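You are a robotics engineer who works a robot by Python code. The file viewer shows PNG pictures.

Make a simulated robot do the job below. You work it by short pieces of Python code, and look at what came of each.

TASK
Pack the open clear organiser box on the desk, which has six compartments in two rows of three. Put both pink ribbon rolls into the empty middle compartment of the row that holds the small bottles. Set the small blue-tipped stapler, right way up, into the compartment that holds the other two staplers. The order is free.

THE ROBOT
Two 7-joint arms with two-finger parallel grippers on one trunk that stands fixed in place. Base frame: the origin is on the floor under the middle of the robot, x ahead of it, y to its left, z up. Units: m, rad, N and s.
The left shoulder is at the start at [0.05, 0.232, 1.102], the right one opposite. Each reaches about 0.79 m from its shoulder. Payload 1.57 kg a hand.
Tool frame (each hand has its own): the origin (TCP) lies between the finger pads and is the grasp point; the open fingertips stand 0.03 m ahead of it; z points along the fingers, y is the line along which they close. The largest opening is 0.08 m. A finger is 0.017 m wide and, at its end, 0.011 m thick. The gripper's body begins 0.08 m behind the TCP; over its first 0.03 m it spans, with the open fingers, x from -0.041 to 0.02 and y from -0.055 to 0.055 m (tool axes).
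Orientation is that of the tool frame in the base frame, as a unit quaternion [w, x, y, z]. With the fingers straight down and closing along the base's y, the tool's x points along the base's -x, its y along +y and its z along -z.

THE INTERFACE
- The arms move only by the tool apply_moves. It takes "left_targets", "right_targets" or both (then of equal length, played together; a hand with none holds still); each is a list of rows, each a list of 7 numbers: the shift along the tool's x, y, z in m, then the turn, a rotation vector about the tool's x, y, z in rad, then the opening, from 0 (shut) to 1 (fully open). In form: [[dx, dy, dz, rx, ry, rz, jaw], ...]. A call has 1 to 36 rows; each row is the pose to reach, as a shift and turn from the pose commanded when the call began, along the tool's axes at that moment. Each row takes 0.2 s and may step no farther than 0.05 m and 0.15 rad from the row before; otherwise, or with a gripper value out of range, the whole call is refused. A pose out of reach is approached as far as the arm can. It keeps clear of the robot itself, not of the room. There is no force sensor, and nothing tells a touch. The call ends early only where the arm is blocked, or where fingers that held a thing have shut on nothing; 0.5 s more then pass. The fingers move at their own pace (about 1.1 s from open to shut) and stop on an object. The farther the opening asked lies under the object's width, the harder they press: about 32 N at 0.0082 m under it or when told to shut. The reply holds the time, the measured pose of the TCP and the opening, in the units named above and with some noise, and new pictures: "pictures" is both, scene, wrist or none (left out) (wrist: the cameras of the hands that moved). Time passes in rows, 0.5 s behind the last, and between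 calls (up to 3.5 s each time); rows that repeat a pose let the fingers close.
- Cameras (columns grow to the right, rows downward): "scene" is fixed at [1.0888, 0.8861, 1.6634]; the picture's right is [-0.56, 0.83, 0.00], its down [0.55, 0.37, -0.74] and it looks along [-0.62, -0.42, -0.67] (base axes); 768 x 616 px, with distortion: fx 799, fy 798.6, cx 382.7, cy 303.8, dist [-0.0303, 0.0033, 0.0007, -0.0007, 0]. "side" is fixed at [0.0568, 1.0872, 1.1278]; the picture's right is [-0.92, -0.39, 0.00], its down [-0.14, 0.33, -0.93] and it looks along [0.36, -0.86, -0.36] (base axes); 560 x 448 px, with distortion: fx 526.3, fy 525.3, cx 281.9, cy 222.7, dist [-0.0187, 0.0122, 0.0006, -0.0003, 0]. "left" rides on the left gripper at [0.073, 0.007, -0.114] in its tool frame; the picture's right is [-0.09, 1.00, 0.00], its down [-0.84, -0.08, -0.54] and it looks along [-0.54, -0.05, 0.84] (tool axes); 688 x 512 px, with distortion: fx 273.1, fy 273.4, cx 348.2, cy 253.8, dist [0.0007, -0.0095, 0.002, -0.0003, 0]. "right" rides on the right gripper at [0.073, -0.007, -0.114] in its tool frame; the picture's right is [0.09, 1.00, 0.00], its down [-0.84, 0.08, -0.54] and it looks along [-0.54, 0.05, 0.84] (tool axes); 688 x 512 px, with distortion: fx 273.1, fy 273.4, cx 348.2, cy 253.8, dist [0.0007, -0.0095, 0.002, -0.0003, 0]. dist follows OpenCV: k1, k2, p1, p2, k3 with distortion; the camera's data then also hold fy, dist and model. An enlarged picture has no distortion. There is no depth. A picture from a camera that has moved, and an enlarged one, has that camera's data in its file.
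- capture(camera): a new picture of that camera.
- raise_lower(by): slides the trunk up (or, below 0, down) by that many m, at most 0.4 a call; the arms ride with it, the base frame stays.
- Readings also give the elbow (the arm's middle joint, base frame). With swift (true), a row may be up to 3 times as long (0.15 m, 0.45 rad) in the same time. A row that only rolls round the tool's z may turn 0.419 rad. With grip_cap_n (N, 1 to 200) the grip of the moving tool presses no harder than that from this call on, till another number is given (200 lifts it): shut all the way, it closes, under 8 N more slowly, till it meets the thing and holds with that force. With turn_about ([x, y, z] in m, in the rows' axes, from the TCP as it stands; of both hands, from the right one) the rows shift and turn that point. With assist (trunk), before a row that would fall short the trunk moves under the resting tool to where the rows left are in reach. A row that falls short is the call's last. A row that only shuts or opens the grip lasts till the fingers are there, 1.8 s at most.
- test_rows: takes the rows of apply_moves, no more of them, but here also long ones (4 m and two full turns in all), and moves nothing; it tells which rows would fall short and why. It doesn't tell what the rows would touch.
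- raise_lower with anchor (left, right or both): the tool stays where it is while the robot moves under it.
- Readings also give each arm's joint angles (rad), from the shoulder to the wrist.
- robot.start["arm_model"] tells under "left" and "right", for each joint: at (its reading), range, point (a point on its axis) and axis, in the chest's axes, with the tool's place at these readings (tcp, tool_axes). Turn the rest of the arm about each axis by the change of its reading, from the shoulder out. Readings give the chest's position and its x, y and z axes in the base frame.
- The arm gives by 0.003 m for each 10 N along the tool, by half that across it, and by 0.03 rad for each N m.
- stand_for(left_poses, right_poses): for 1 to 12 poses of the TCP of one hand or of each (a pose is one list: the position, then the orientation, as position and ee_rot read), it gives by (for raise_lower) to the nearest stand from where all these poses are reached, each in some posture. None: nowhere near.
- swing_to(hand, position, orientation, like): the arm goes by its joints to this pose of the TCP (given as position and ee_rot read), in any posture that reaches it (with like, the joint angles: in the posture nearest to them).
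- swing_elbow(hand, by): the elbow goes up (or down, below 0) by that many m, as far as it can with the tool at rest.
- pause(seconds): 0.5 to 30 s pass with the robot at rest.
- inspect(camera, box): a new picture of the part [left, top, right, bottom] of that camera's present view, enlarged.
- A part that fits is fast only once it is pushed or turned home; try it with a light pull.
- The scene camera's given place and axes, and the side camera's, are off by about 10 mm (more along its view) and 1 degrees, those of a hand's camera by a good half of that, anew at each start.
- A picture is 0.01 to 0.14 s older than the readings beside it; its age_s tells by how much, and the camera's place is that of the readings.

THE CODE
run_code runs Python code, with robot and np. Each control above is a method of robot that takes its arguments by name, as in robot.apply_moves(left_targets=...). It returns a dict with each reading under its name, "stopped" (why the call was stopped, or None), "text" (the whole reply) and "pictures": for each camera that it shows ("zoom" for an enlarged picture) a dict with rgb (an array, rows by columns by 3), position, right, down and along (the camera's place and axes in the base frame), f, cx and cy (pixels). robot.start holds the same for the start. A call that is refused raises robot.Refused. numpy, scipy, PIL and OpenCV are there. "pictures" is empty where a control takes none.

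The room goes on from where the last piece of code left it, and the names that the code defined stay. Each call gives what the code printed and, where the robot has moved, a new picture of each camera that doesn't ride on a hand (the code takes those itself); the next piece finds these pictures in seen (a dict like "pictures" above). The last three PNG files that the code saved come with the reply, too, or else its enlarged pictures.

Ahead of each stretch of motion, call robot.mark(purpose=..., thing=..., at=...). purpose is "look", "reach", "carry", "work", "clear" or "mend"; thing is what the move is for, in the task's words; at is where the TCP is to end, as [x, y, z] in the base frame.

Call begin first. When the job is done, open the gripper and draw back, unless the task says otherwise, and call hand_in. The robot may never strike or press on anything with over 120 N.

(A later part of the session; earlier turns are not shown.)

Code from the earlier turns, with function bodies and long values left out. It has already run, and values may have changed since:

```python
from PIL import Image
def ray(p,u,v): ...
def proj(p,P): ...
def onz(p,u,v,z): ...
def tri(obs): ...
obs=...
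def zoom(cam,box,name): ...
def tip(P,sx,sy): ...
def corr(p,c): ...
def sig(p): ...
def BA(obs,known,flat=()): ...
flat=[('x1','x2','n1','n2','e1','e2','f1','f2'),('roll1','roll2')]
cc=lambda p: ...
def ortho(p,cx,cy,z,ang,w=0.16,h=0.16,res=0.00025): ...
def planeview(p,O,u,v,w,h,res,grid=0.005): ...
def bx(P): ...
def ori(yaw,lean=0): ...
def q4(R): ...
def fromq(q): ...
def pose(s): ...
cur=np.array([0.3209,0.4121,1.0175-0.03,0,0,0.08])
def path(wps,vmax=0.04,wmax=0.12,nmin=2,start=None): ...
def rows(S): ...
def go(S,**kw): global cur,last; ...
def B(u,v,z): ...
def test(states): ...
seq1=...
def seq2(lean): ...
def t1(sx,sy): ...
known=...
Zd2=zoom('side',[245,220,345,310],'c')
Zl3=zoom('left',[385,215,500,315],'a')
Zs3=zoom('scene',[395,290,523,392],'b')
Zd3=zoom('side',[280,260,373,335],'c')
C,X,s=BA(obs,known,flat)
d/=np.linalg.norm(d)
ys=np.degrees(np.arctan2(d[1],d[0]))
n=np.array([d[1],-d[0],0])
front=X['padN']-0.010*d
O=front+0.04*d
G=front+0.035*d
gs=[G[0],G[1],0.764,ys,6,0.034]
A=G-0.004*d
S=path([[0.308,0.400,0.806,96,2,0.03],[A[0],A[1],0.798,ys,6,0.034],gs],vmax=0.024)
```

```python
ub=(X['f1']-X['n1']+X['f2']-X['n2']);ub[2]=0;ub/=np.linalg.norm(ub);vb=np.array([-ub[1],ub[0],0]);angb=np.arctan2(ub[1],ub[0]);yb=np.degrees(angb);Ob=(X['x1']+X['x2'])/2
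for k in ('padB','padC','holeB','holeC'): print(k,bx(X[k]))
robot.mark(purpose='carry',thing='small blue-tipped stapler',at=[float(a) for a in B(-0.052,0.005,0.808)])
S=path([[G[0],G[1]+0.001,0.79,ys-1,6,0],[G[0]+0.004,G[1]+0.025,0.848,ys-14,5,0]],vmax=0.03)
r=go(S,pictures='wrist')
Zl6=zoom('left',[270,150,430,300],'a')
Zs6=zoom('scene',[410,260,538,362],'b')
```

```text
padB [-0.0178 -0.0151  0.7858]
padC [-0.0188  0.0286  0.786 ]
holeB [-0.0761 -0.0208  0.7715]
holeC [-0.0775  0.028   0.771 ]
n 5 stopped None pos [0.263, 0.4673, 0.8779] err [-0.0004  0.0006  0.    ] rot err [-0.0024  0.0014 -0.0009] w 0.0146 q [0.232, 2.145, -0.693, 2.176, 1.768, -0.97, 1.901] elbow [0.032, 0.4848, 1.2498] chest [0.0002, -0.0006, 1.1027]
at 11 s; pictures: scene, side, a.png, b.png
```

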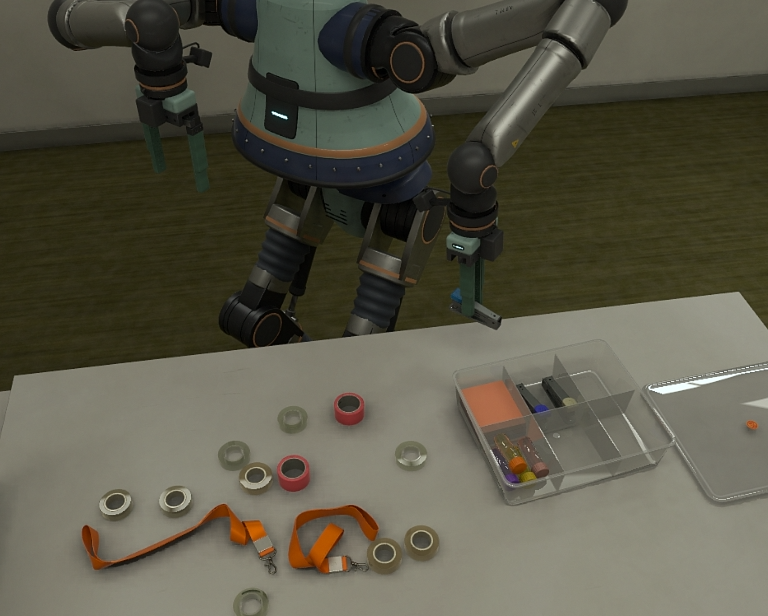

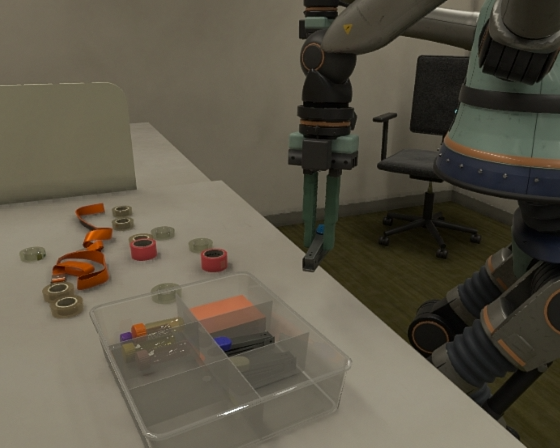

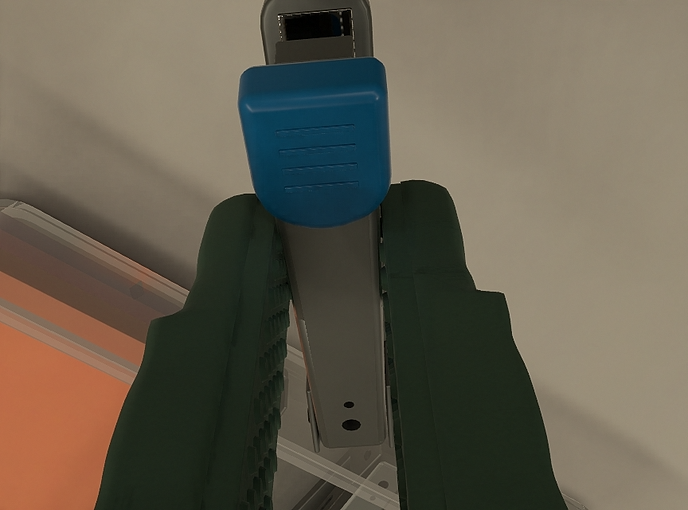

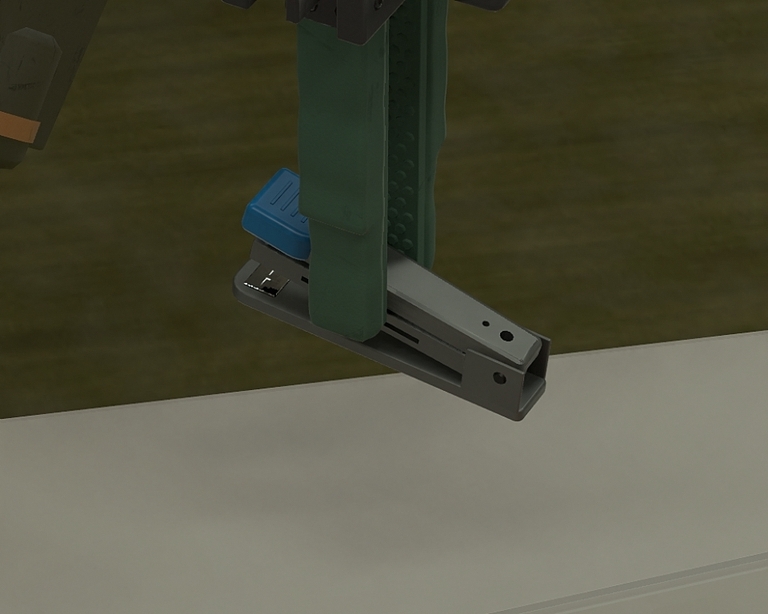

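```python
S=path([B(-0.075,-0.008,0.85)+[yb+7,0,0],B(-0.0505,0.005,0.83)+[yb+3,-1,0]],vmax=0.032)
r=go(S,pictures='wrist');r7=r
Zl7=zoom('left',[270,150,430,300],'a')
Zs7=zoom('scene',[490,330,620,440],'b')
Zd7=zoom('side',[195,275,315,385],'c')
for k in ('holeB','holeC','padB','padC','n1','n2','x1','x2'): print(k,proj(cc(Zl7),X[k]))
p0,R0_=pose(gs);p0=np.array([0.2596,0.4411,0.7927])
inh={k:R0_.inv().apply(X[k]-p0) for k in ('padN','holeN')}
p,R=pose(cur)
for k in inh: 
    Y=p+R.apply(inh[k]);print(k,bx(Y),proj(cc(Zs7),Y),proj(cc(Zd7),Y),proj(cc(Zl7),Y))
```

```text
n 8 stopped None pos [0.2899, 0.6124, 0.8599] err [ 0.0004 -0.0001 -0.0001] rot err [-0.002  -0.0004  0.0032] w 0.0146 q [0.328, 1.85, -0.764, 1.484, 1.908, -1.203, 0.656] elbow [0.0436, 0.5196, 1.1712] chest [0.0002, -0.0006, 1.1027]
holeB [[207.2017   8.7635]]
holeC [[450.4484  -6.2145]]
padB [[252.0292 298.019 ]]
padC [[450.7284 289.8668]]
n1 [[ 37.8591 -91.8026]]
n2 [[ 558.2959 -105.149 ]]
x1 [[128.387  408.1459]]
x2 [[516.7961 399.1825]]
padN [-0.0729  0.0032  0.8523] [[319.8784  89.4084]] [[349.9668  32.6841]] [[315.8237 161.2192]]
holeN [-0.0143  0.0063  0.8315] [[421.6252 306.1662]] [[163.277  156.1142]] [[349.6736 432.3498]]
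at 13 s; pictures: scene, side, a.png, b.png, c.png
```

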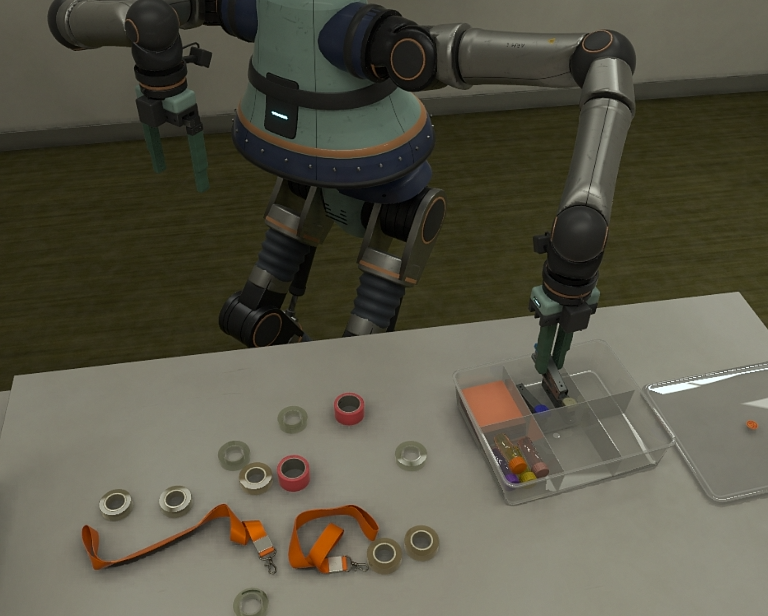

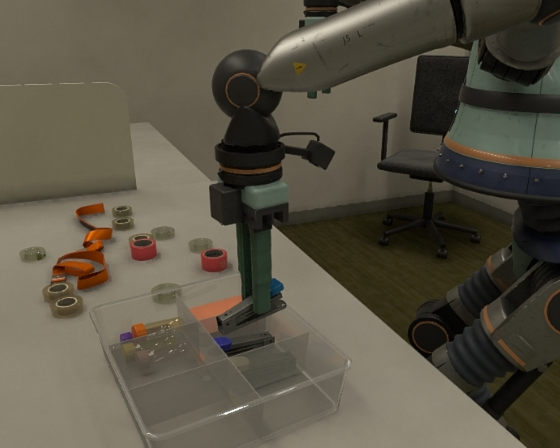

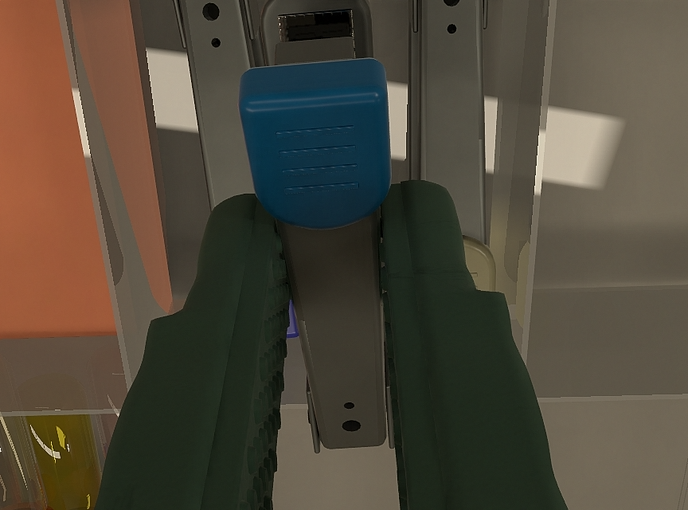

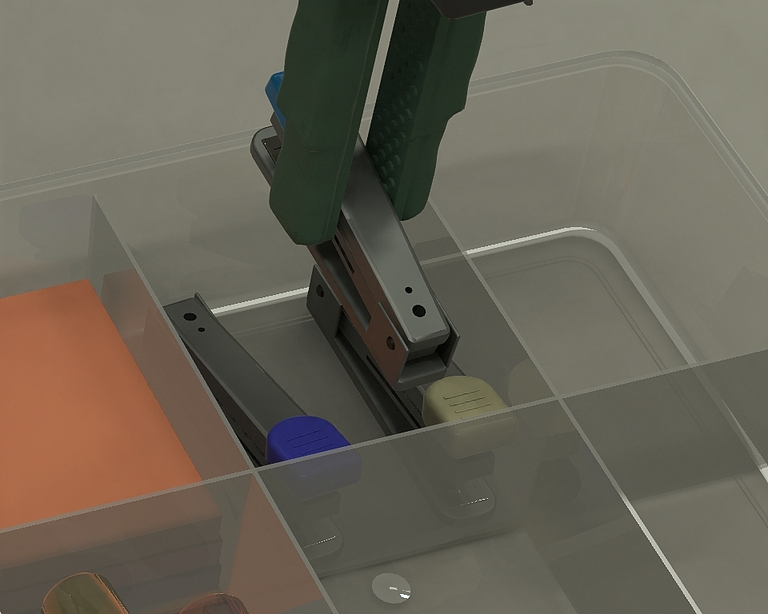

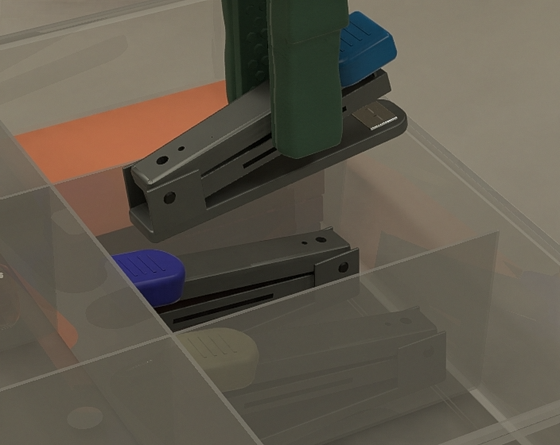

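```python
Y,e=tri([(cc(Zs7),418.5,310.5),(cc(Zd7),162,160),(cc(Zl7),351.5,425.5)]);print(bx(Y),e)
S=path([B(-0.0495,0.0052,0.803)+[yb+3,-6,0],B(-0.049,0.0052,0.7795)+[yb+3,-10,0]],vmax=0.016)
test(S)
r=go(S,pictures='wrist')
Zl8=zoom('left',[250,110,450,300],'a')
Zs8=zoom('scene',[490,340,620,450],'b')
Zd8=zoom('side',[195,300,315,400],'c')
```

```text
[-0.0144  0.0061  0.8299] [0.0003, 0.0004, 0.0006]
every row is in reach
n 5 stopped None pos [0.293, 0.6164, 0.8108] err [ 0.     -0.0012  0.0018] rot err [-0.0022  0.0002 -0.002 ] w 0.0146 q [0.302, 1.585, -0.632, 1.216, 1.799, -1.415, 0.552] elbow [0.0687, 0.5282, 1.0994] chest [0.0003, -0.0005, 1.1027]
at 14 s; pictures: scene, side, a.png, b.png, c.png
```

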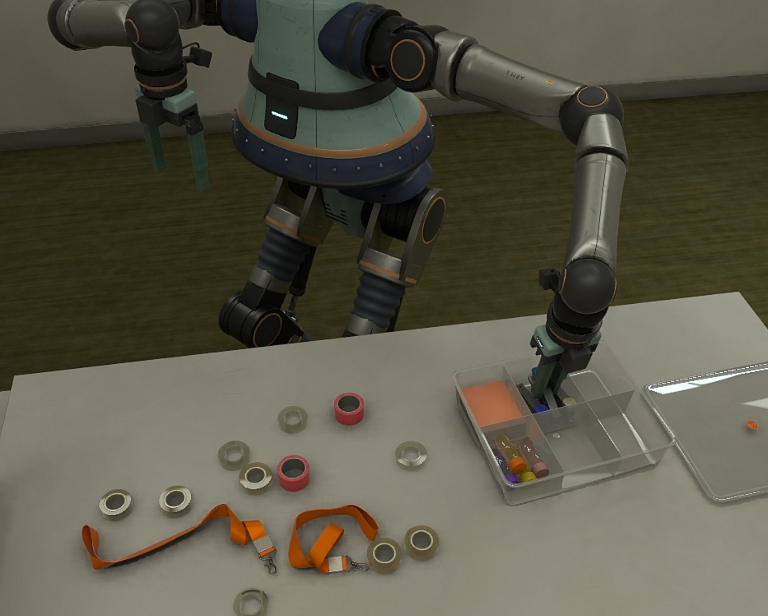

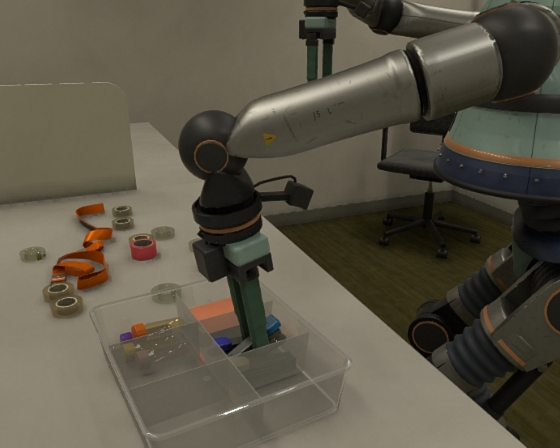

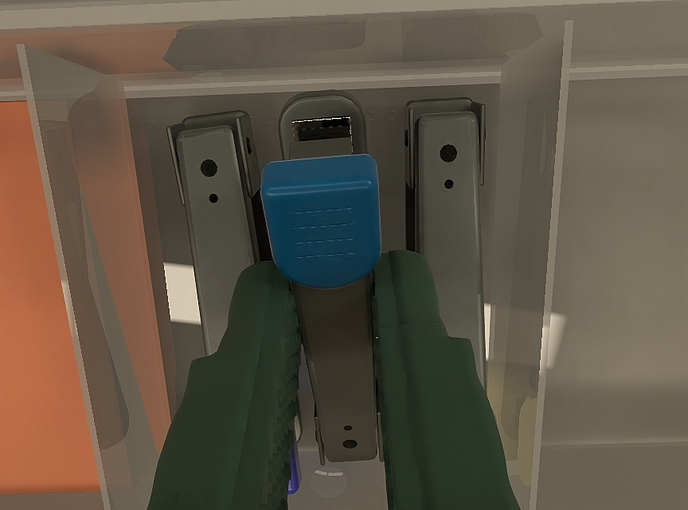

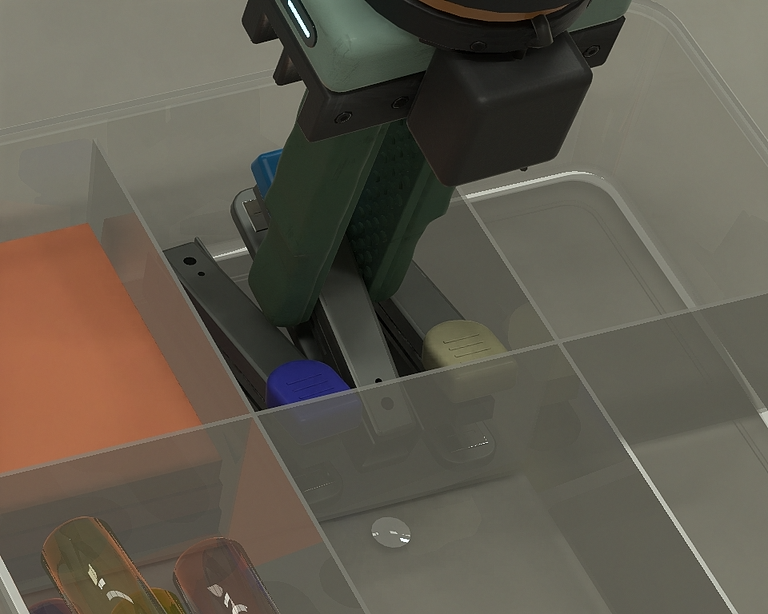

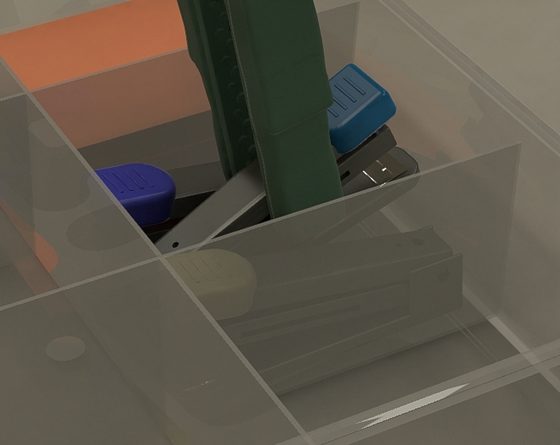

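```python
Y2,e=tri([(cc(Zs8),378.5,381),(cc(Zd8),175.5,244.5),(cc(Zl8),348,428)]);print(bx(Y2),e)
Y,e=tri([(cc(Zs8),387,404),(cc(Zl8),350,443.5)]);print(bx(Y),e)
Yp,e=tri([(cc(Zd8),346,97),(cc(Zl8),323,233)]);print(bx(Yp),e)
print('pitch',np.degrees(np.arctan2(Yp[2]-Y2[2],np.linalg.norm((Yp-Y2)[:2]))-np.arctan2(X['pad'][2]-X['hole2'][2],np.linalg.norm((X['pad']-X['hole2'])[:2]))))
for k in ('holeB','holeC','n1','n2'): print(k,proj(cc(Zl8),X[k]),proj(cc(Zs8),X[k]))
print(robot.capture(camera='left')['text'])
print('floor edge',bx(onz(cc(Zl8),320,90,0.7526)))
```

```text
[-0.0192  0.0063  0.7771] [0.0005, 0.0003, 0.0006]
[-0.014   0.0068  0.7738] [0.0005, 0.0005]
[-0.0685  0.0046  0.8044] [0.0002, 0.0002]
pitch 16.17725793718636
holeB [[204.0339 167.2454]] [[189.5239 260.317 ]]
holeC [[444.5124 152.1116]] [[354.484  219.6864]]
n1 [[15.8014 44.8486]] [[ 94.1779 140.7306]]
n2 [[560.4636  27.1342]] [[384.0049  76.2645]]
taken
floor edge [-0.0897  0.0026  0.7526]
at 14 s; pictures: none, as the robot has not moved
```

```python
s1=B(-0.047,0.0054,0.7797)+[yb+3,-10,0]
r=go([s1,s1[:5]+[0.0215]],pictures='wrist')
Zl9=zoom('left',[250,110,450,300],'a')
Zs9=zoom('scene',[490,340,620,450],'b')
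Zd9=zoom('side',[195,300,315,400],'c')
```

```text
n 2 stopped None pos [0.2933, 0.6193, 0.8097] err [-0.0007  0.      0.0005] rot err [-0.0013 -0.0016 -0.0019] w 0.0214 q [0.309, 1.574, -0.623, 1.199, 1.785, -1.428, 0.546] elbow [0.0657, 0.5281, 1.0979] chest [0.0002, -0.0006, 1.1027]
at 15 s; pictures: scene, side, a.png, b.png, c.png
```

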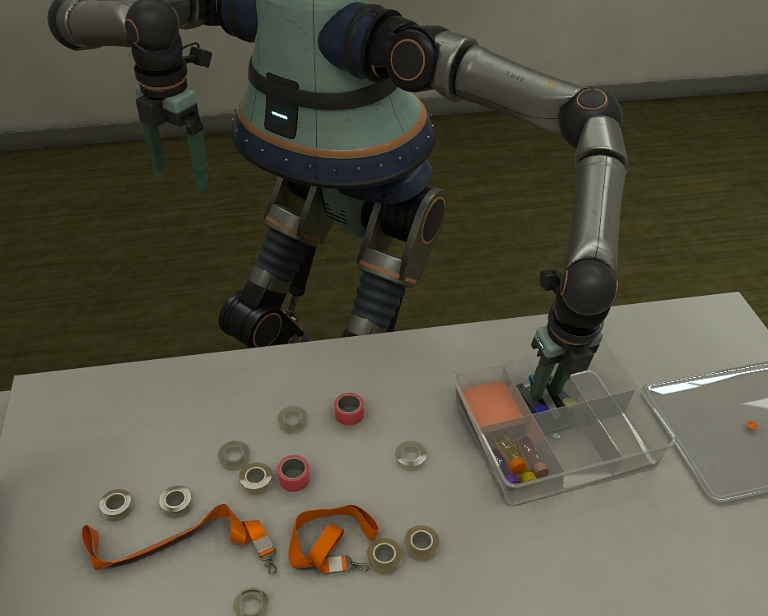

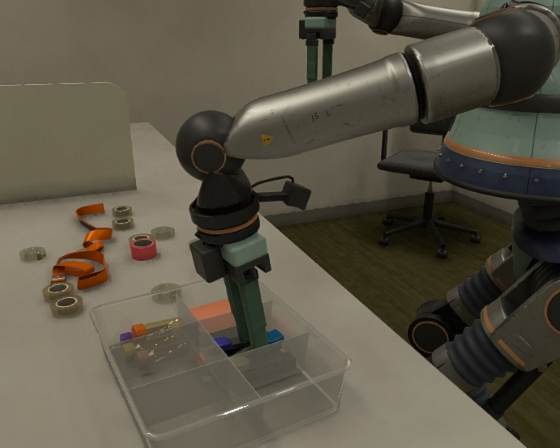

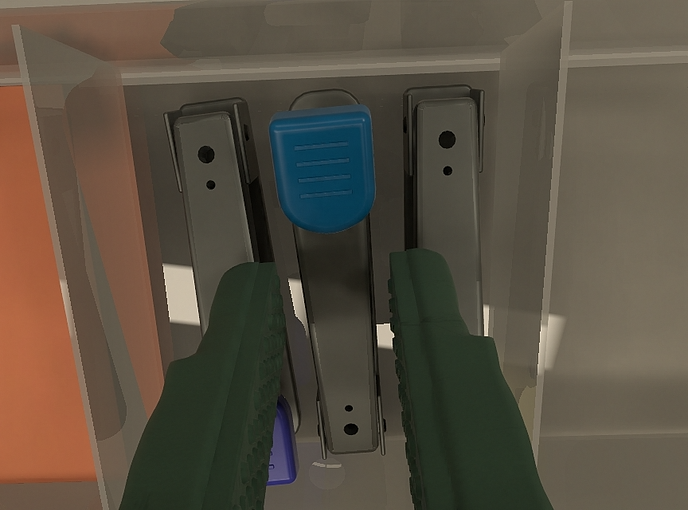

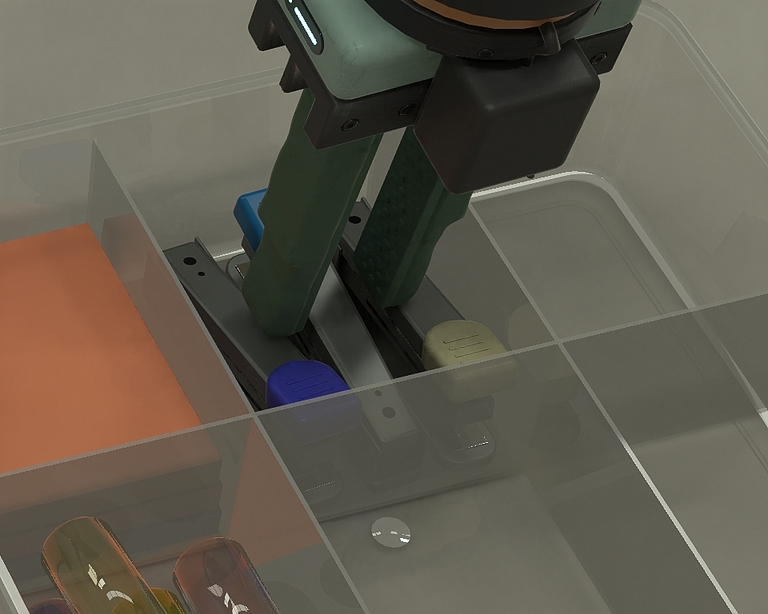

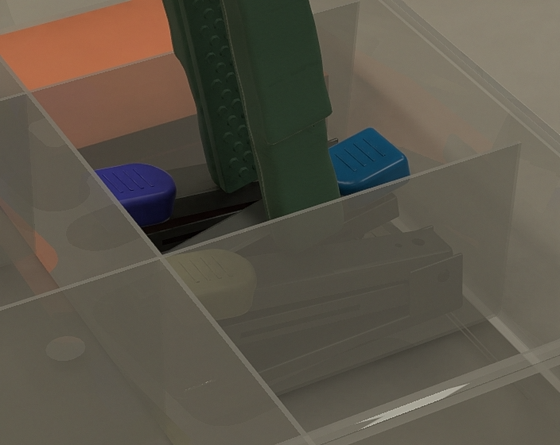

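```python
Yp,e=tri([(cc(Zd9),361,153),(cc(Zl9),324,171)]);print(bx(Yp),e)
R1=X['roll1'];R2=X['roll2']
up=B(-0.043,0.002,0.838)+[yb+1,-7,0.026]
def fw(yaw): return np.array([np.cos(np.radians(yaw)),np.sin(np.radians(yaw)),0])
for lean in (10,15,20):
  for y2 in (-12,):
    a=R2-fw(y2)*0.045*np.tan(np.radians(lean))
    pre=[a[0],a[1],0.804,y2,lean,0.06];g2=[R2[0],R2[1],0.759,y2,lean,0.06]
    S=path([up,[0.42,0.53,0.845,25,lean/2,0.05],pre,g2])
    print(lean,len(S));test(list(S)+[[a[0],a[1],0.845,y2,lean,0],B(0.07,0,0.845)+[yb,lean,0],B(0.07,0,0.762)+[yb,lean,0],B(0.055,0,0.84)+[yb,lean,0]]+seq1)
```

```text
[-0.0728  0.0037  0.7859] [0.0008, 0.0008]
10 17
every row is in reach
15 17
every row is in reach
20 18
every row is in reach
at 15 s; pictures: scene, side
```

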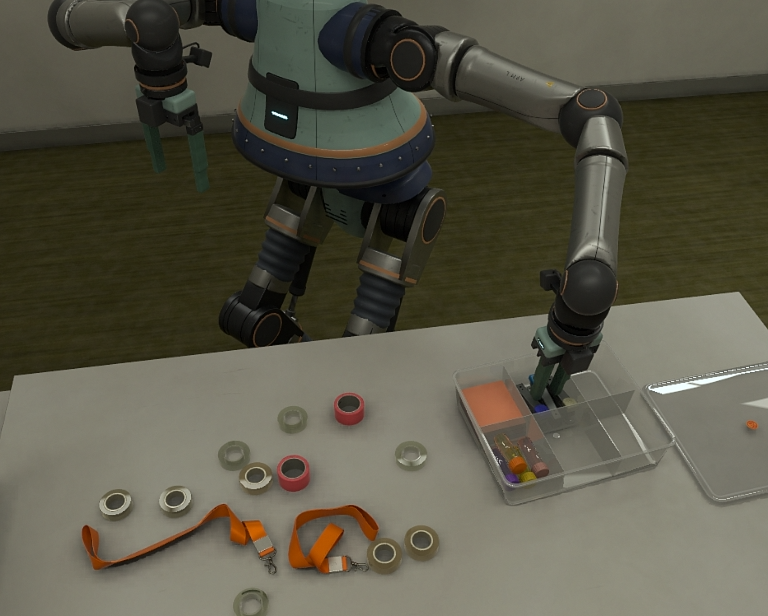

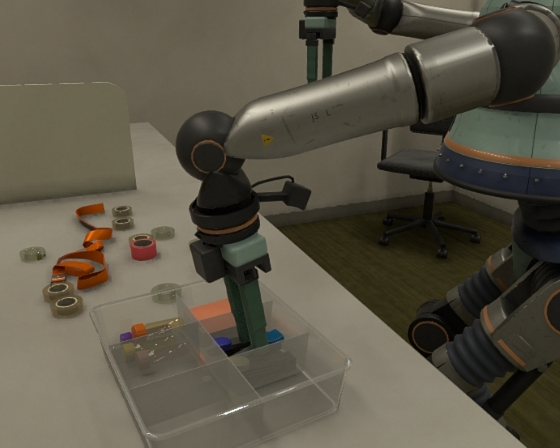

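```python
lean=15;y2=-12
up=B(-0.042,0.003,0.832)+[yb+1,-7,0.028]
robot.mark(purpose='clear',thing='small blue-tipped stapler',at=[float(a) for a in pose(up)[0]])
r=go(path([up],vmax=0.03))
a=R2-fw(y2)*0.036*np.tan(np.radians(lean))
pre=[a[0],a[1],0.802,y2,lean,0.06];g2=[R2[0],R2[1],0.759,y2,lean,0.06]
robot.mark(purpose='reach',thing='pink ribbon roll (the far one)',at=[float(a) for a in pose(g2)[0]])
S=path([[0.43,0.525,0.848,25,5,0.05],pre])
t=robot.test_rows(left_targets=rows(list(S)+[g2]))['text'];print(t)
if 'every row' in t:
    r=go(S,pictures='wrist')
    Zl10=zoom('left',[250,130,450,300],'a')
    Zs10=zoom('scene',[220,390,360,510],'b')
    Zd10=zoom('side',[100,190,200,275],'c')
    print(proj(cc(Zl10),[X['roll2'],X['tan']]))
```

```text
n 2 stopped None pos [0.2983, 0.6202, 0.8625] err [ 0.0001 -0.0002  0.0007] rot err [ 0.0027 -0.0002 -0.0004] w 0.0284 q [0.337, 1.689, -0.6, 1.293, 1.819, -1.452, 0.562] elbow [0.0572, 0.5257, 1.1301] chest [0.0001, -0.0007, 1.1027]
every row is in reach
n 11 stopped None pos [0.5836, 0.4004, 0.8311] err [-0.001  -0.001   0.0001] rot err [ 0.0019  0.0054 -0.0006] w 0.0595 q [0.991, 0.73, -0.653, 1.073, 0.984, -1.511, -0.127] elbow [0.2477, 0.4176, 0.9864] chest [0.0002, -0.0006, 1.1027]
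[[345.1822 220.8354]
 [238.8544 331.2084]]
at 18 s; pictures: scene, side, a.png, b.png, c.png
```

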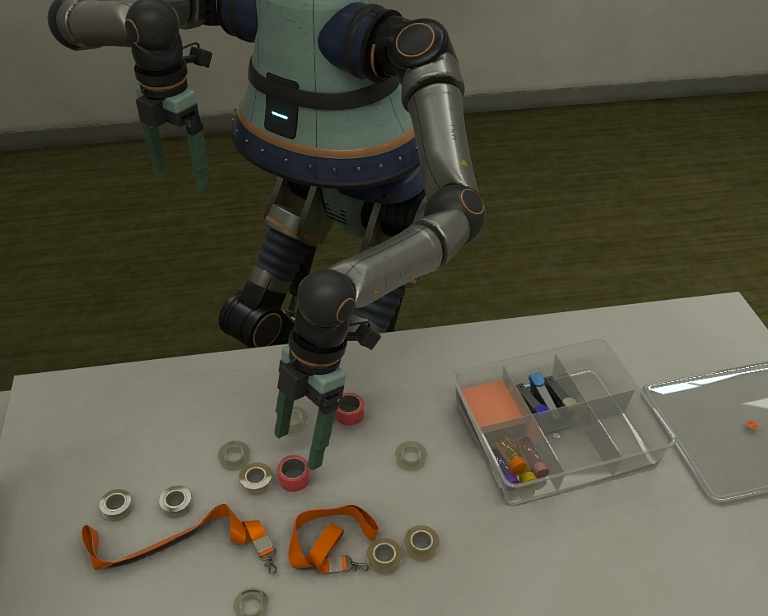

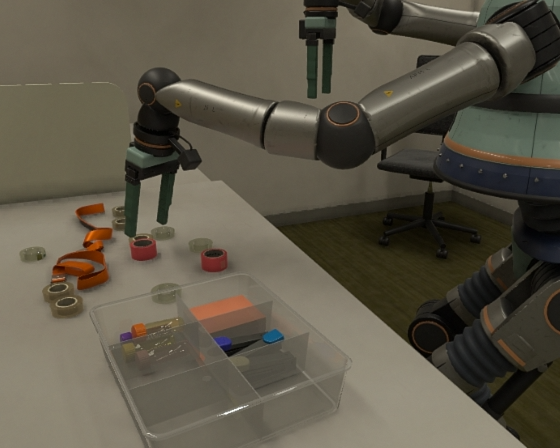

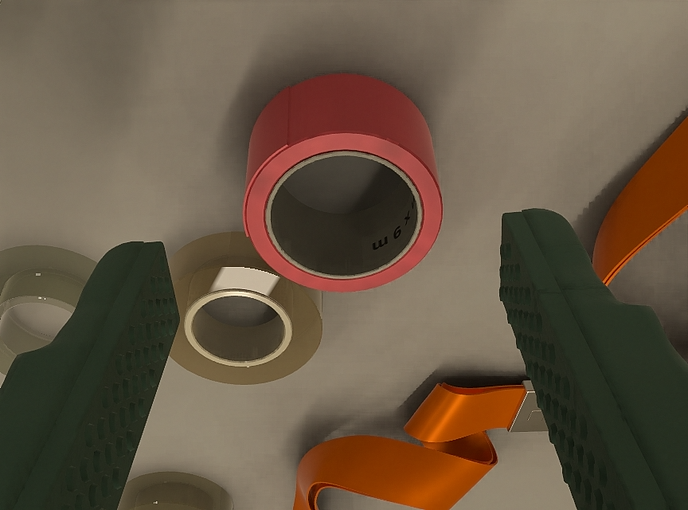

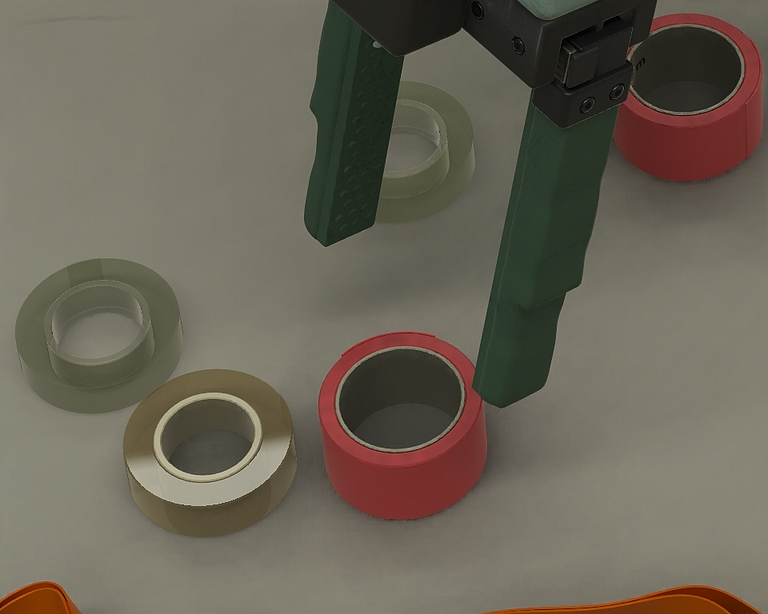

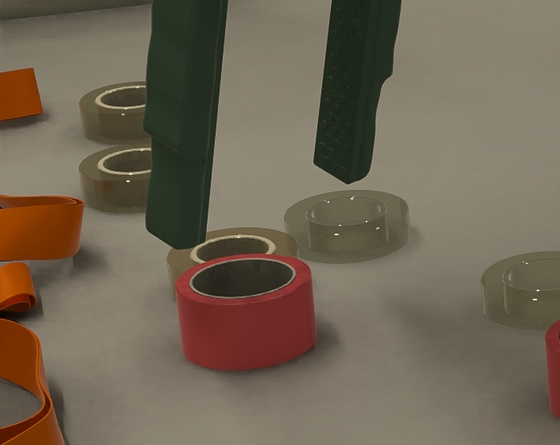

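```python
def ringc(p,pts,z):
    P=np.array([onz(cc(p),u,v,z)[:2] for u,v in pts]);A=np.c_[2*P,np.ones(len(P))];s=np.linalg.lstsq(A,(P**2).sum(1),rcond=None)[0]
    return np.array([s[0],s[1],z]),2*np.sqrt(s[2]+s[0]**2+s[1]**2)
c2,dd=ringc(Zl10,[(265,215),(423,213),(344,151),(344,279)],0.7735);print(c2,dd)
c2=(c2+R2)/2
t=c2+0.002*fw(y2)
g2=[t[0],t[1],0.7585,y2,lean,0.058]
S=path([g2],vmax=0.018)
r=go(S)
r=go([np.r_[cur[:5],0]],grip_cap_n=6,pictures='wrist');rg2=r
Zl11=zoom('left',[250,130,450,300],'a')
Zs11=zoom('scene',[220,390,360,510],'b')
```

```text
[0.6008 0.3978 0.7735] 0.03390259719064339
n 4 stopped None pos [0.5952, 0.3992, 0.7873] err [-0.0004  0.0002 -0.0002] rot err [ 0.0019  0.0054 -0.0006] w 0.0595 q [0.972, 0.66, -0.67, 0.932, 0.953, -1.401, -0.183] elbow [0.2569, 0.4041, 0.977] chest [0.0002, -0.0006, 1.1027]
n 1 stopped None pos [0.5965, 0.3988, 0.7882] err [ 0.0009 -0.0002  0.0007] rot err [-0.002   0.0058 -0.0012] w 0.043 q [0.976, 0.658, -0.67, 0.929, 0.953, -1.401, -0.185] elbow [0.2577, 0.402, 0.9811] chest [0.0002, -0.0006, 1.1027]
at 21 s; pictures: scene, side, a.png, b.png
```

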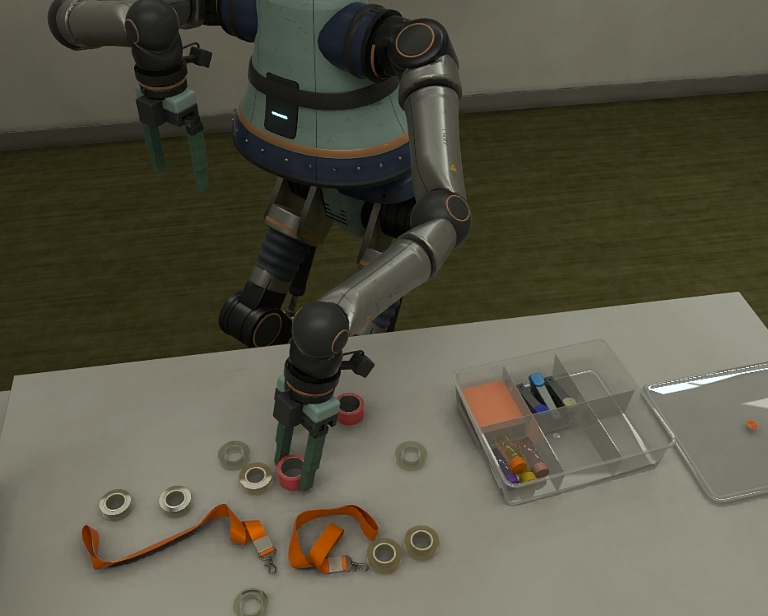

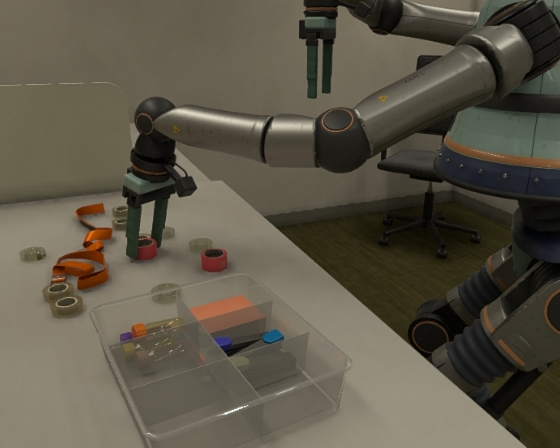

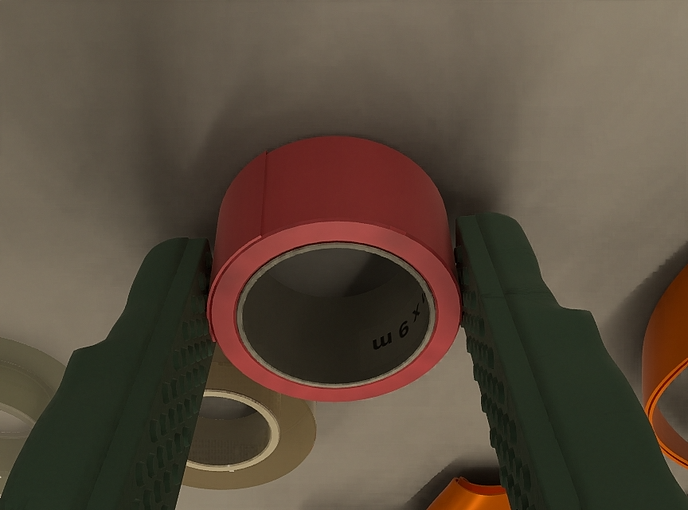

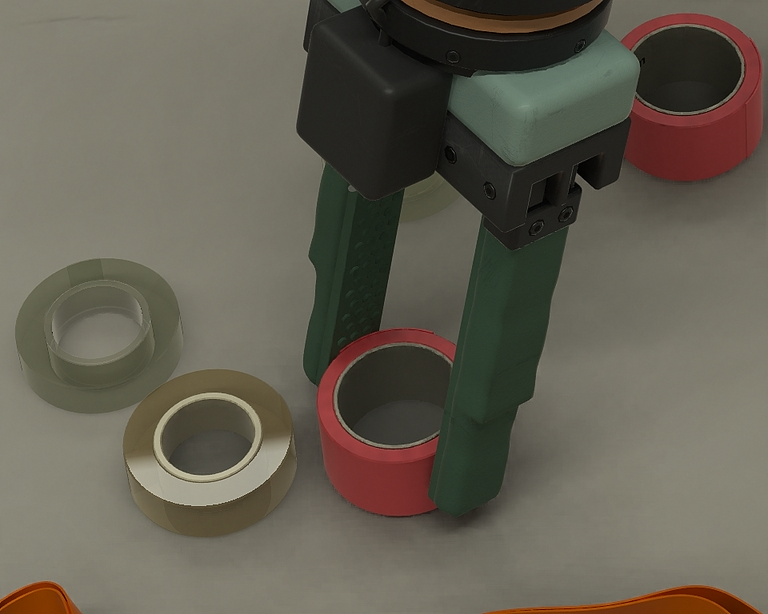

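```python
c,dd=ringc(Zl11,[(235,318),(435,310),(335,242),(335,387)],0.7735);print(c,dd)
off=(c-np.array(cur[:3]));offu=off@fw(y2);offv=off@fw(y2+90);print(offu,offv)
U2=0.0712-offu
pl=B(U2,-0.0003,0.7615)+[yb,lean,0]
robot.mark(purpose='carry',thing='pink ribbon roll (the far one)',at=[float(a) for a in pose(pl)[0]])
S=path([[cur[0]-0.008,cur[1]+0.004,0.80,y2+1,lean,0],[0.545,0.49,0.848,8,lean,0],B(U2-0.002,-0.04,0.85)+[yb-5,lean,0],B(U2,-0.0003,0.826)+[yb,lean,0]])
t=robot.test_rows(left_targets=rows(list(S)+[pl]))['text'];print(t)
if 'every row' in t:
    r=go(S,pictures='wrist')
    Zl12=zoom('left',[230,80,470,300],'a')
    Zs12=zoom('scene',[510,375,650,505],'b')
    Zd12=zoom('side',[100,285,240,410],'c')
    for k in ('x1','x2','f1','f2'): print(k,proj(cc(Zl12),X[k]))
```

```text
[0.6009 0.3984 0.7735] 0.033503432799147914
-0.0024190278190206493 0.0004945370447319096
every row is in reach
n 14 stopped None pos [0.3656, 0.7002, 0.8554] err [ 0.0004 -0.0001  0.0004] rot err [ 0.0019 -0.0006  0.0036] w 0.043 q [0.321, 1.463, -0.319, 1.119, 1.349, -1.299, 0.51] elbow [0.0803, 0.5262, 1.073] chest [0.0002, -0.0005, 1.103]
x1 [[ 73.4461 -61.704 ]]
x2 [[ 546.3766 -113.2055]]
f1 [[208.8243 351.3764]]
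f2 [[486.828  329.7376]]
at 24 s; pictures: scene, side, a.png, b.png, c.png
```

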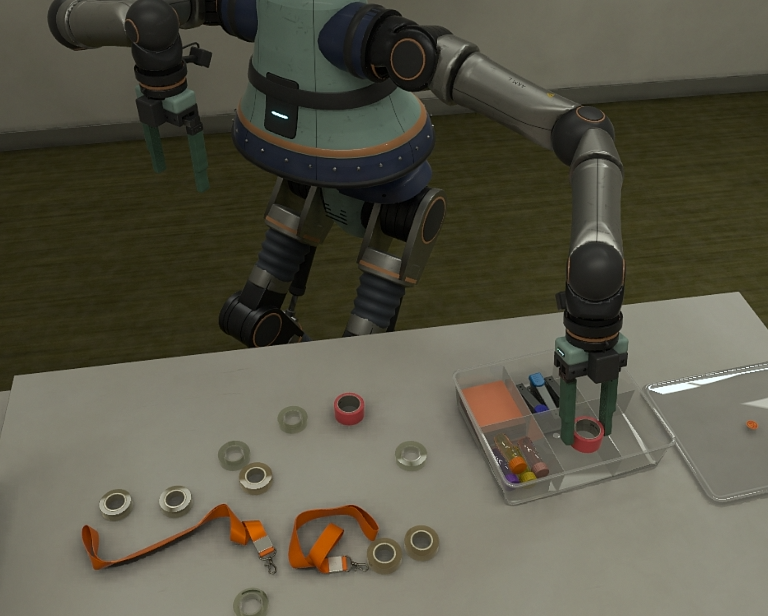

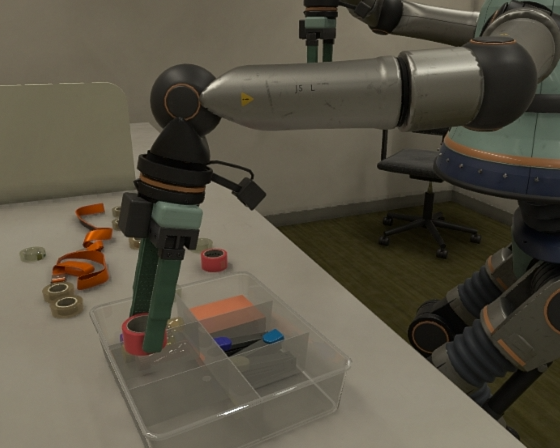

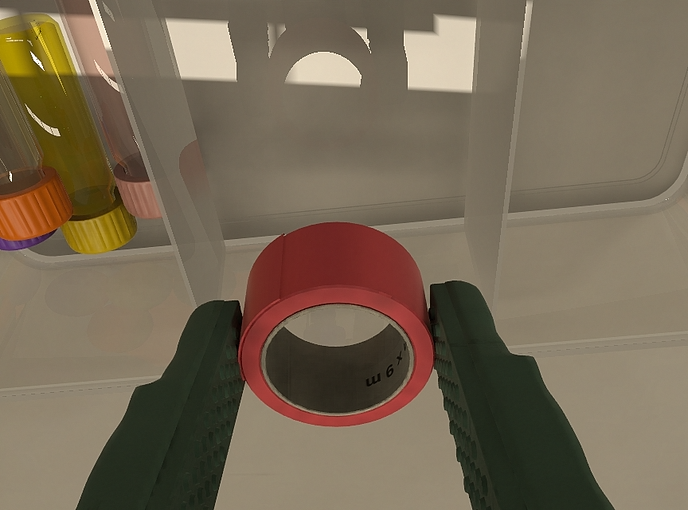

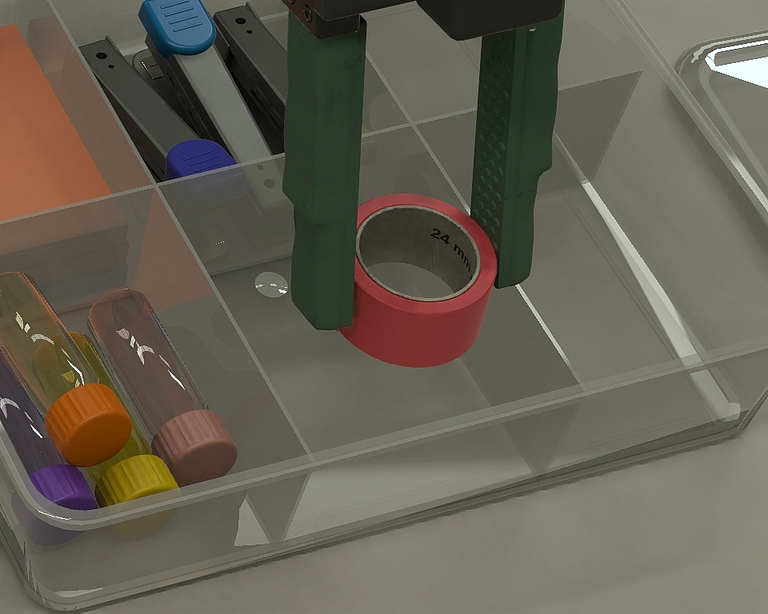

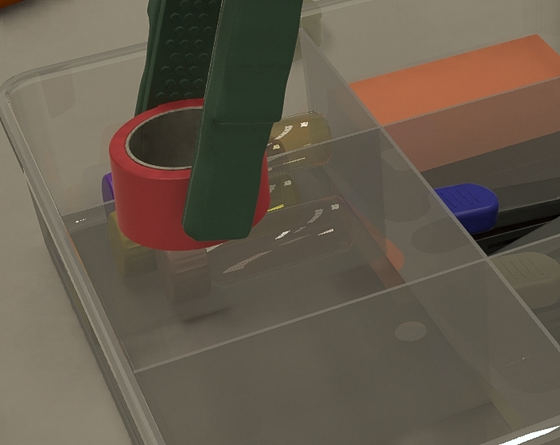

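```python
zt=0.7735+0.826-0.7585
print('roll',bx(ringc(Zl12,[(260,362),(415,355),(337,303),(337,416)],zt)[0]),bx(onz(cc(Zs12),419,253,zt)))
print('div',[bx(onz(cc(Zl12),*uv,0.8016)) for uv in [(93,5),(174,245),(528,10),(501,240)]])
print('floor edge',[bx(onz(cc(Zl12),*uv,0.7526)) for uv in [(226,240),(463,218),(560,205)]])
print(bx(onz(cc(Zs12),156,183,0.8016)),bx(onz(cc(Zs12),415,124,0.8016)),bx(onz(cc(Zs12),312,459,0.8016)),bx(onz(cc(Zs12),582,389,0.8016)))
```

```text
roll [ 0.0728 -0.001   0.841 ] [ 0.0726 -0.0013  0.841 ]
div [array([ 0.0106, -0.0424,  0.8016]), array([ 0.0646, -0.0417,  0.8016]), array([0.0187, 0.0414, 0.8016]), array([0.0708, 0.0417, 0.8016])]
floor edge [array([ 0.0954, -0.0401,  0.7526]), array([0.0943, 0.0408, 0.7526]), array([0.0924, 0.0727, 0.7526])]
[-0.0005 -0.041   0.8016] [0.0004 0.0429 0.8016] [ 0.1022 -0.0416  0.8016] [0.102  0.0415 0.8016]
at 24 s; pictures: none, as the robot has not moved
```

```python
pl=B(U2-0.0016,0.0004,0.7613)+[yb,lean,0]
S=path([B(U2-0.0016,0.0004,0.80)+[yb,lean,0],pl],vmax=0.02)
r=go(S)
r=go([pl[:5]+[0.0475]],pictures='wrist')
Zl13=zoom('left',[230,80,470,300],'a')
Zs13=zoom('scene',[510,375,650,505],'b')
Zd13=zoom('side',[100,300,240,425],'c')
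```

```text
n 5 stopped None pos [0.3635, 0.6986, 0.7904] err [-0.0002 -0.0008  0.0001] rot err [ 0.0032  0.0025 -0.0005] w 0.043 q [0.253, 1.377, -0.354, 1.066, 1.321, -1.166, 0.506] elbow [0.0807, 0.5194, 1.0459] chest [0.0002, -0.0006, 1.103]
n 1 stopped None pos [0.3634, 0.6985, 0.7903] err [-0.0003 -0.0009  0.    ] rot err [ 0.0032  0.0025 -0.0005] w 0.0481 q [0.251, 1.379, -0.354, 1.066, 1.323, -1.166, 0.506] elbow [0.0807, 0.5194, 1.0459] chest [0.0002, -0.0006, 1.103]
at 26 s; pictures: scene, side, a.png, b.png, c.png
```

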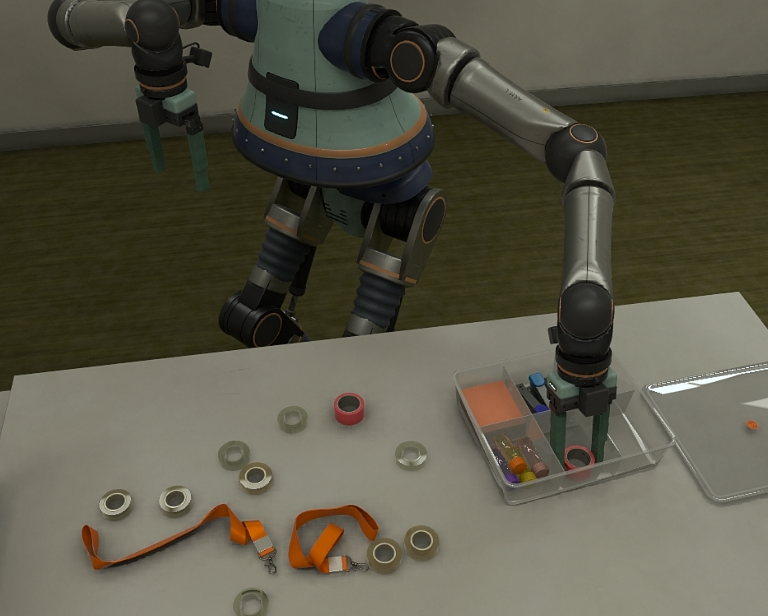

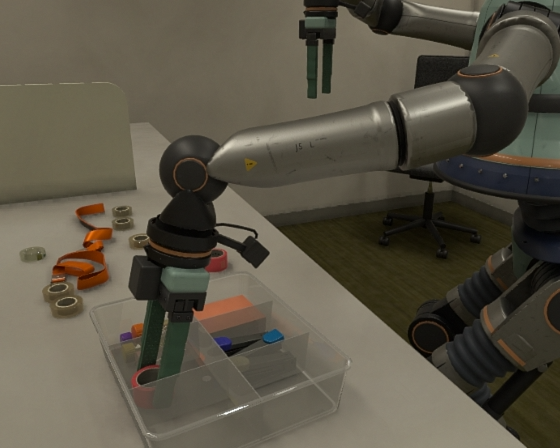

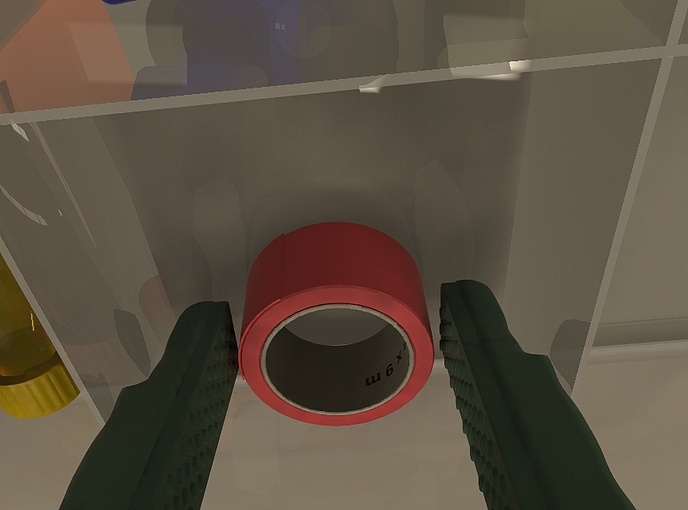

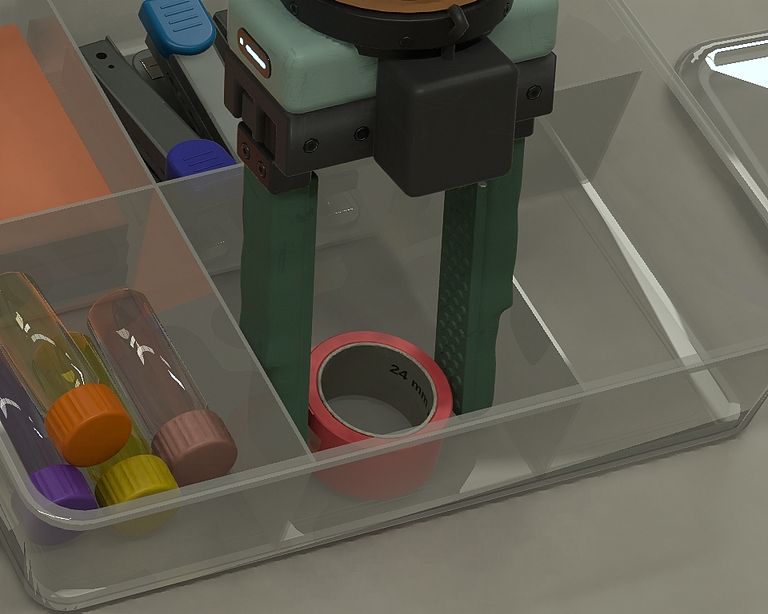

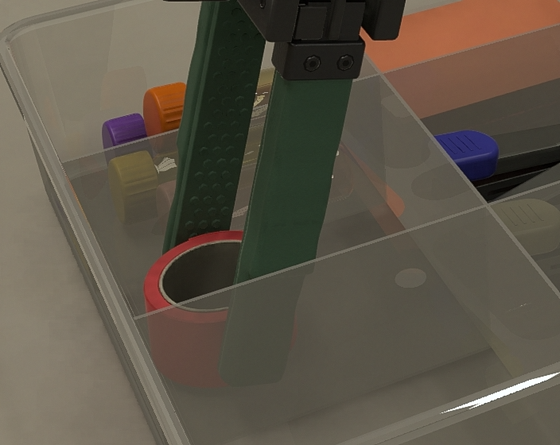

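```python
print('roll',bx(ringc(Zl13,[(260,361),(415,355),(337,303),(337,415)],0.776)[0]),bx(onz(cc(Zs13),378,389,0.776)))
up=B(U2-0.012,0.0004,0.832)+[yb,lean,0.0475]
robot.mark(purpose='clear',thing='pink ribbon roll (the far one)',at=[float(a) for a in pose(up)[0]])
r=go(path([up],vmax=0.028))
l1=5;y1=yb
a=R1-fw(y1)*0.003
pre=[a[0],a[1],0.802,y1,l1,0.06];g1=[R1[0],R1[1],0.7585,y1,l1,0.06]
robot.mark(purpose='reach',thing='pink ribbon roll (the near one)',at=[float(a) for a in pose(g1)[0]])
S=path([[0.385,0.645,0.845,y1,13,0.053],[0.445,0.46,0.838,y1,7,0.06],pre])
t=robot.test_rows(left_targets=rows(list(S)+[g1]))['text'];print(t)
if 'every row' in t:
    r=go(S,pictures='wrist')
    Zl14=zoom('left',[250,130,450,300],'a')
    Zs14=zoom('scene',[510,375,650,505],'b')
    print(proj(cc(Zl14),[X['roll1']]))
```

```text
roll [0.0682 0.0003 0.776 ] [0.0693 0.0001 0.776 ]
n 4 stopped None pos [0.3559, 0.6911, 0.8609] err [-0.0014 -0.0001 -0.0001] rot err [ 0.0032  0.0025 -0.0005] w 0.0481 q [0.157, 1.593, -0.33, 1.21, 1.51, -1.196, 0.571] elbow [0.0686, 0.5269, 1.1084] chest [0.0002, -0.0007, 1.103]
every row is in reach
n 10 stopped None pos [0.4639, 0.3862, 0.8336] err [0.0001 0.0009 0.0017] rot err [ 0.0005 -0.0015  0.0027] w 0.059 q [0.716, 0.89, -0.527, 1.616, 0.977, -1.843, 1.26] elbow [0.1906, 0.4555, 0.967] chest [0.0002, -0.0007, 1.103]
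[[337.2398 209.1144]]
at 30 s; pictures: scene, side, a.png, b.png
```

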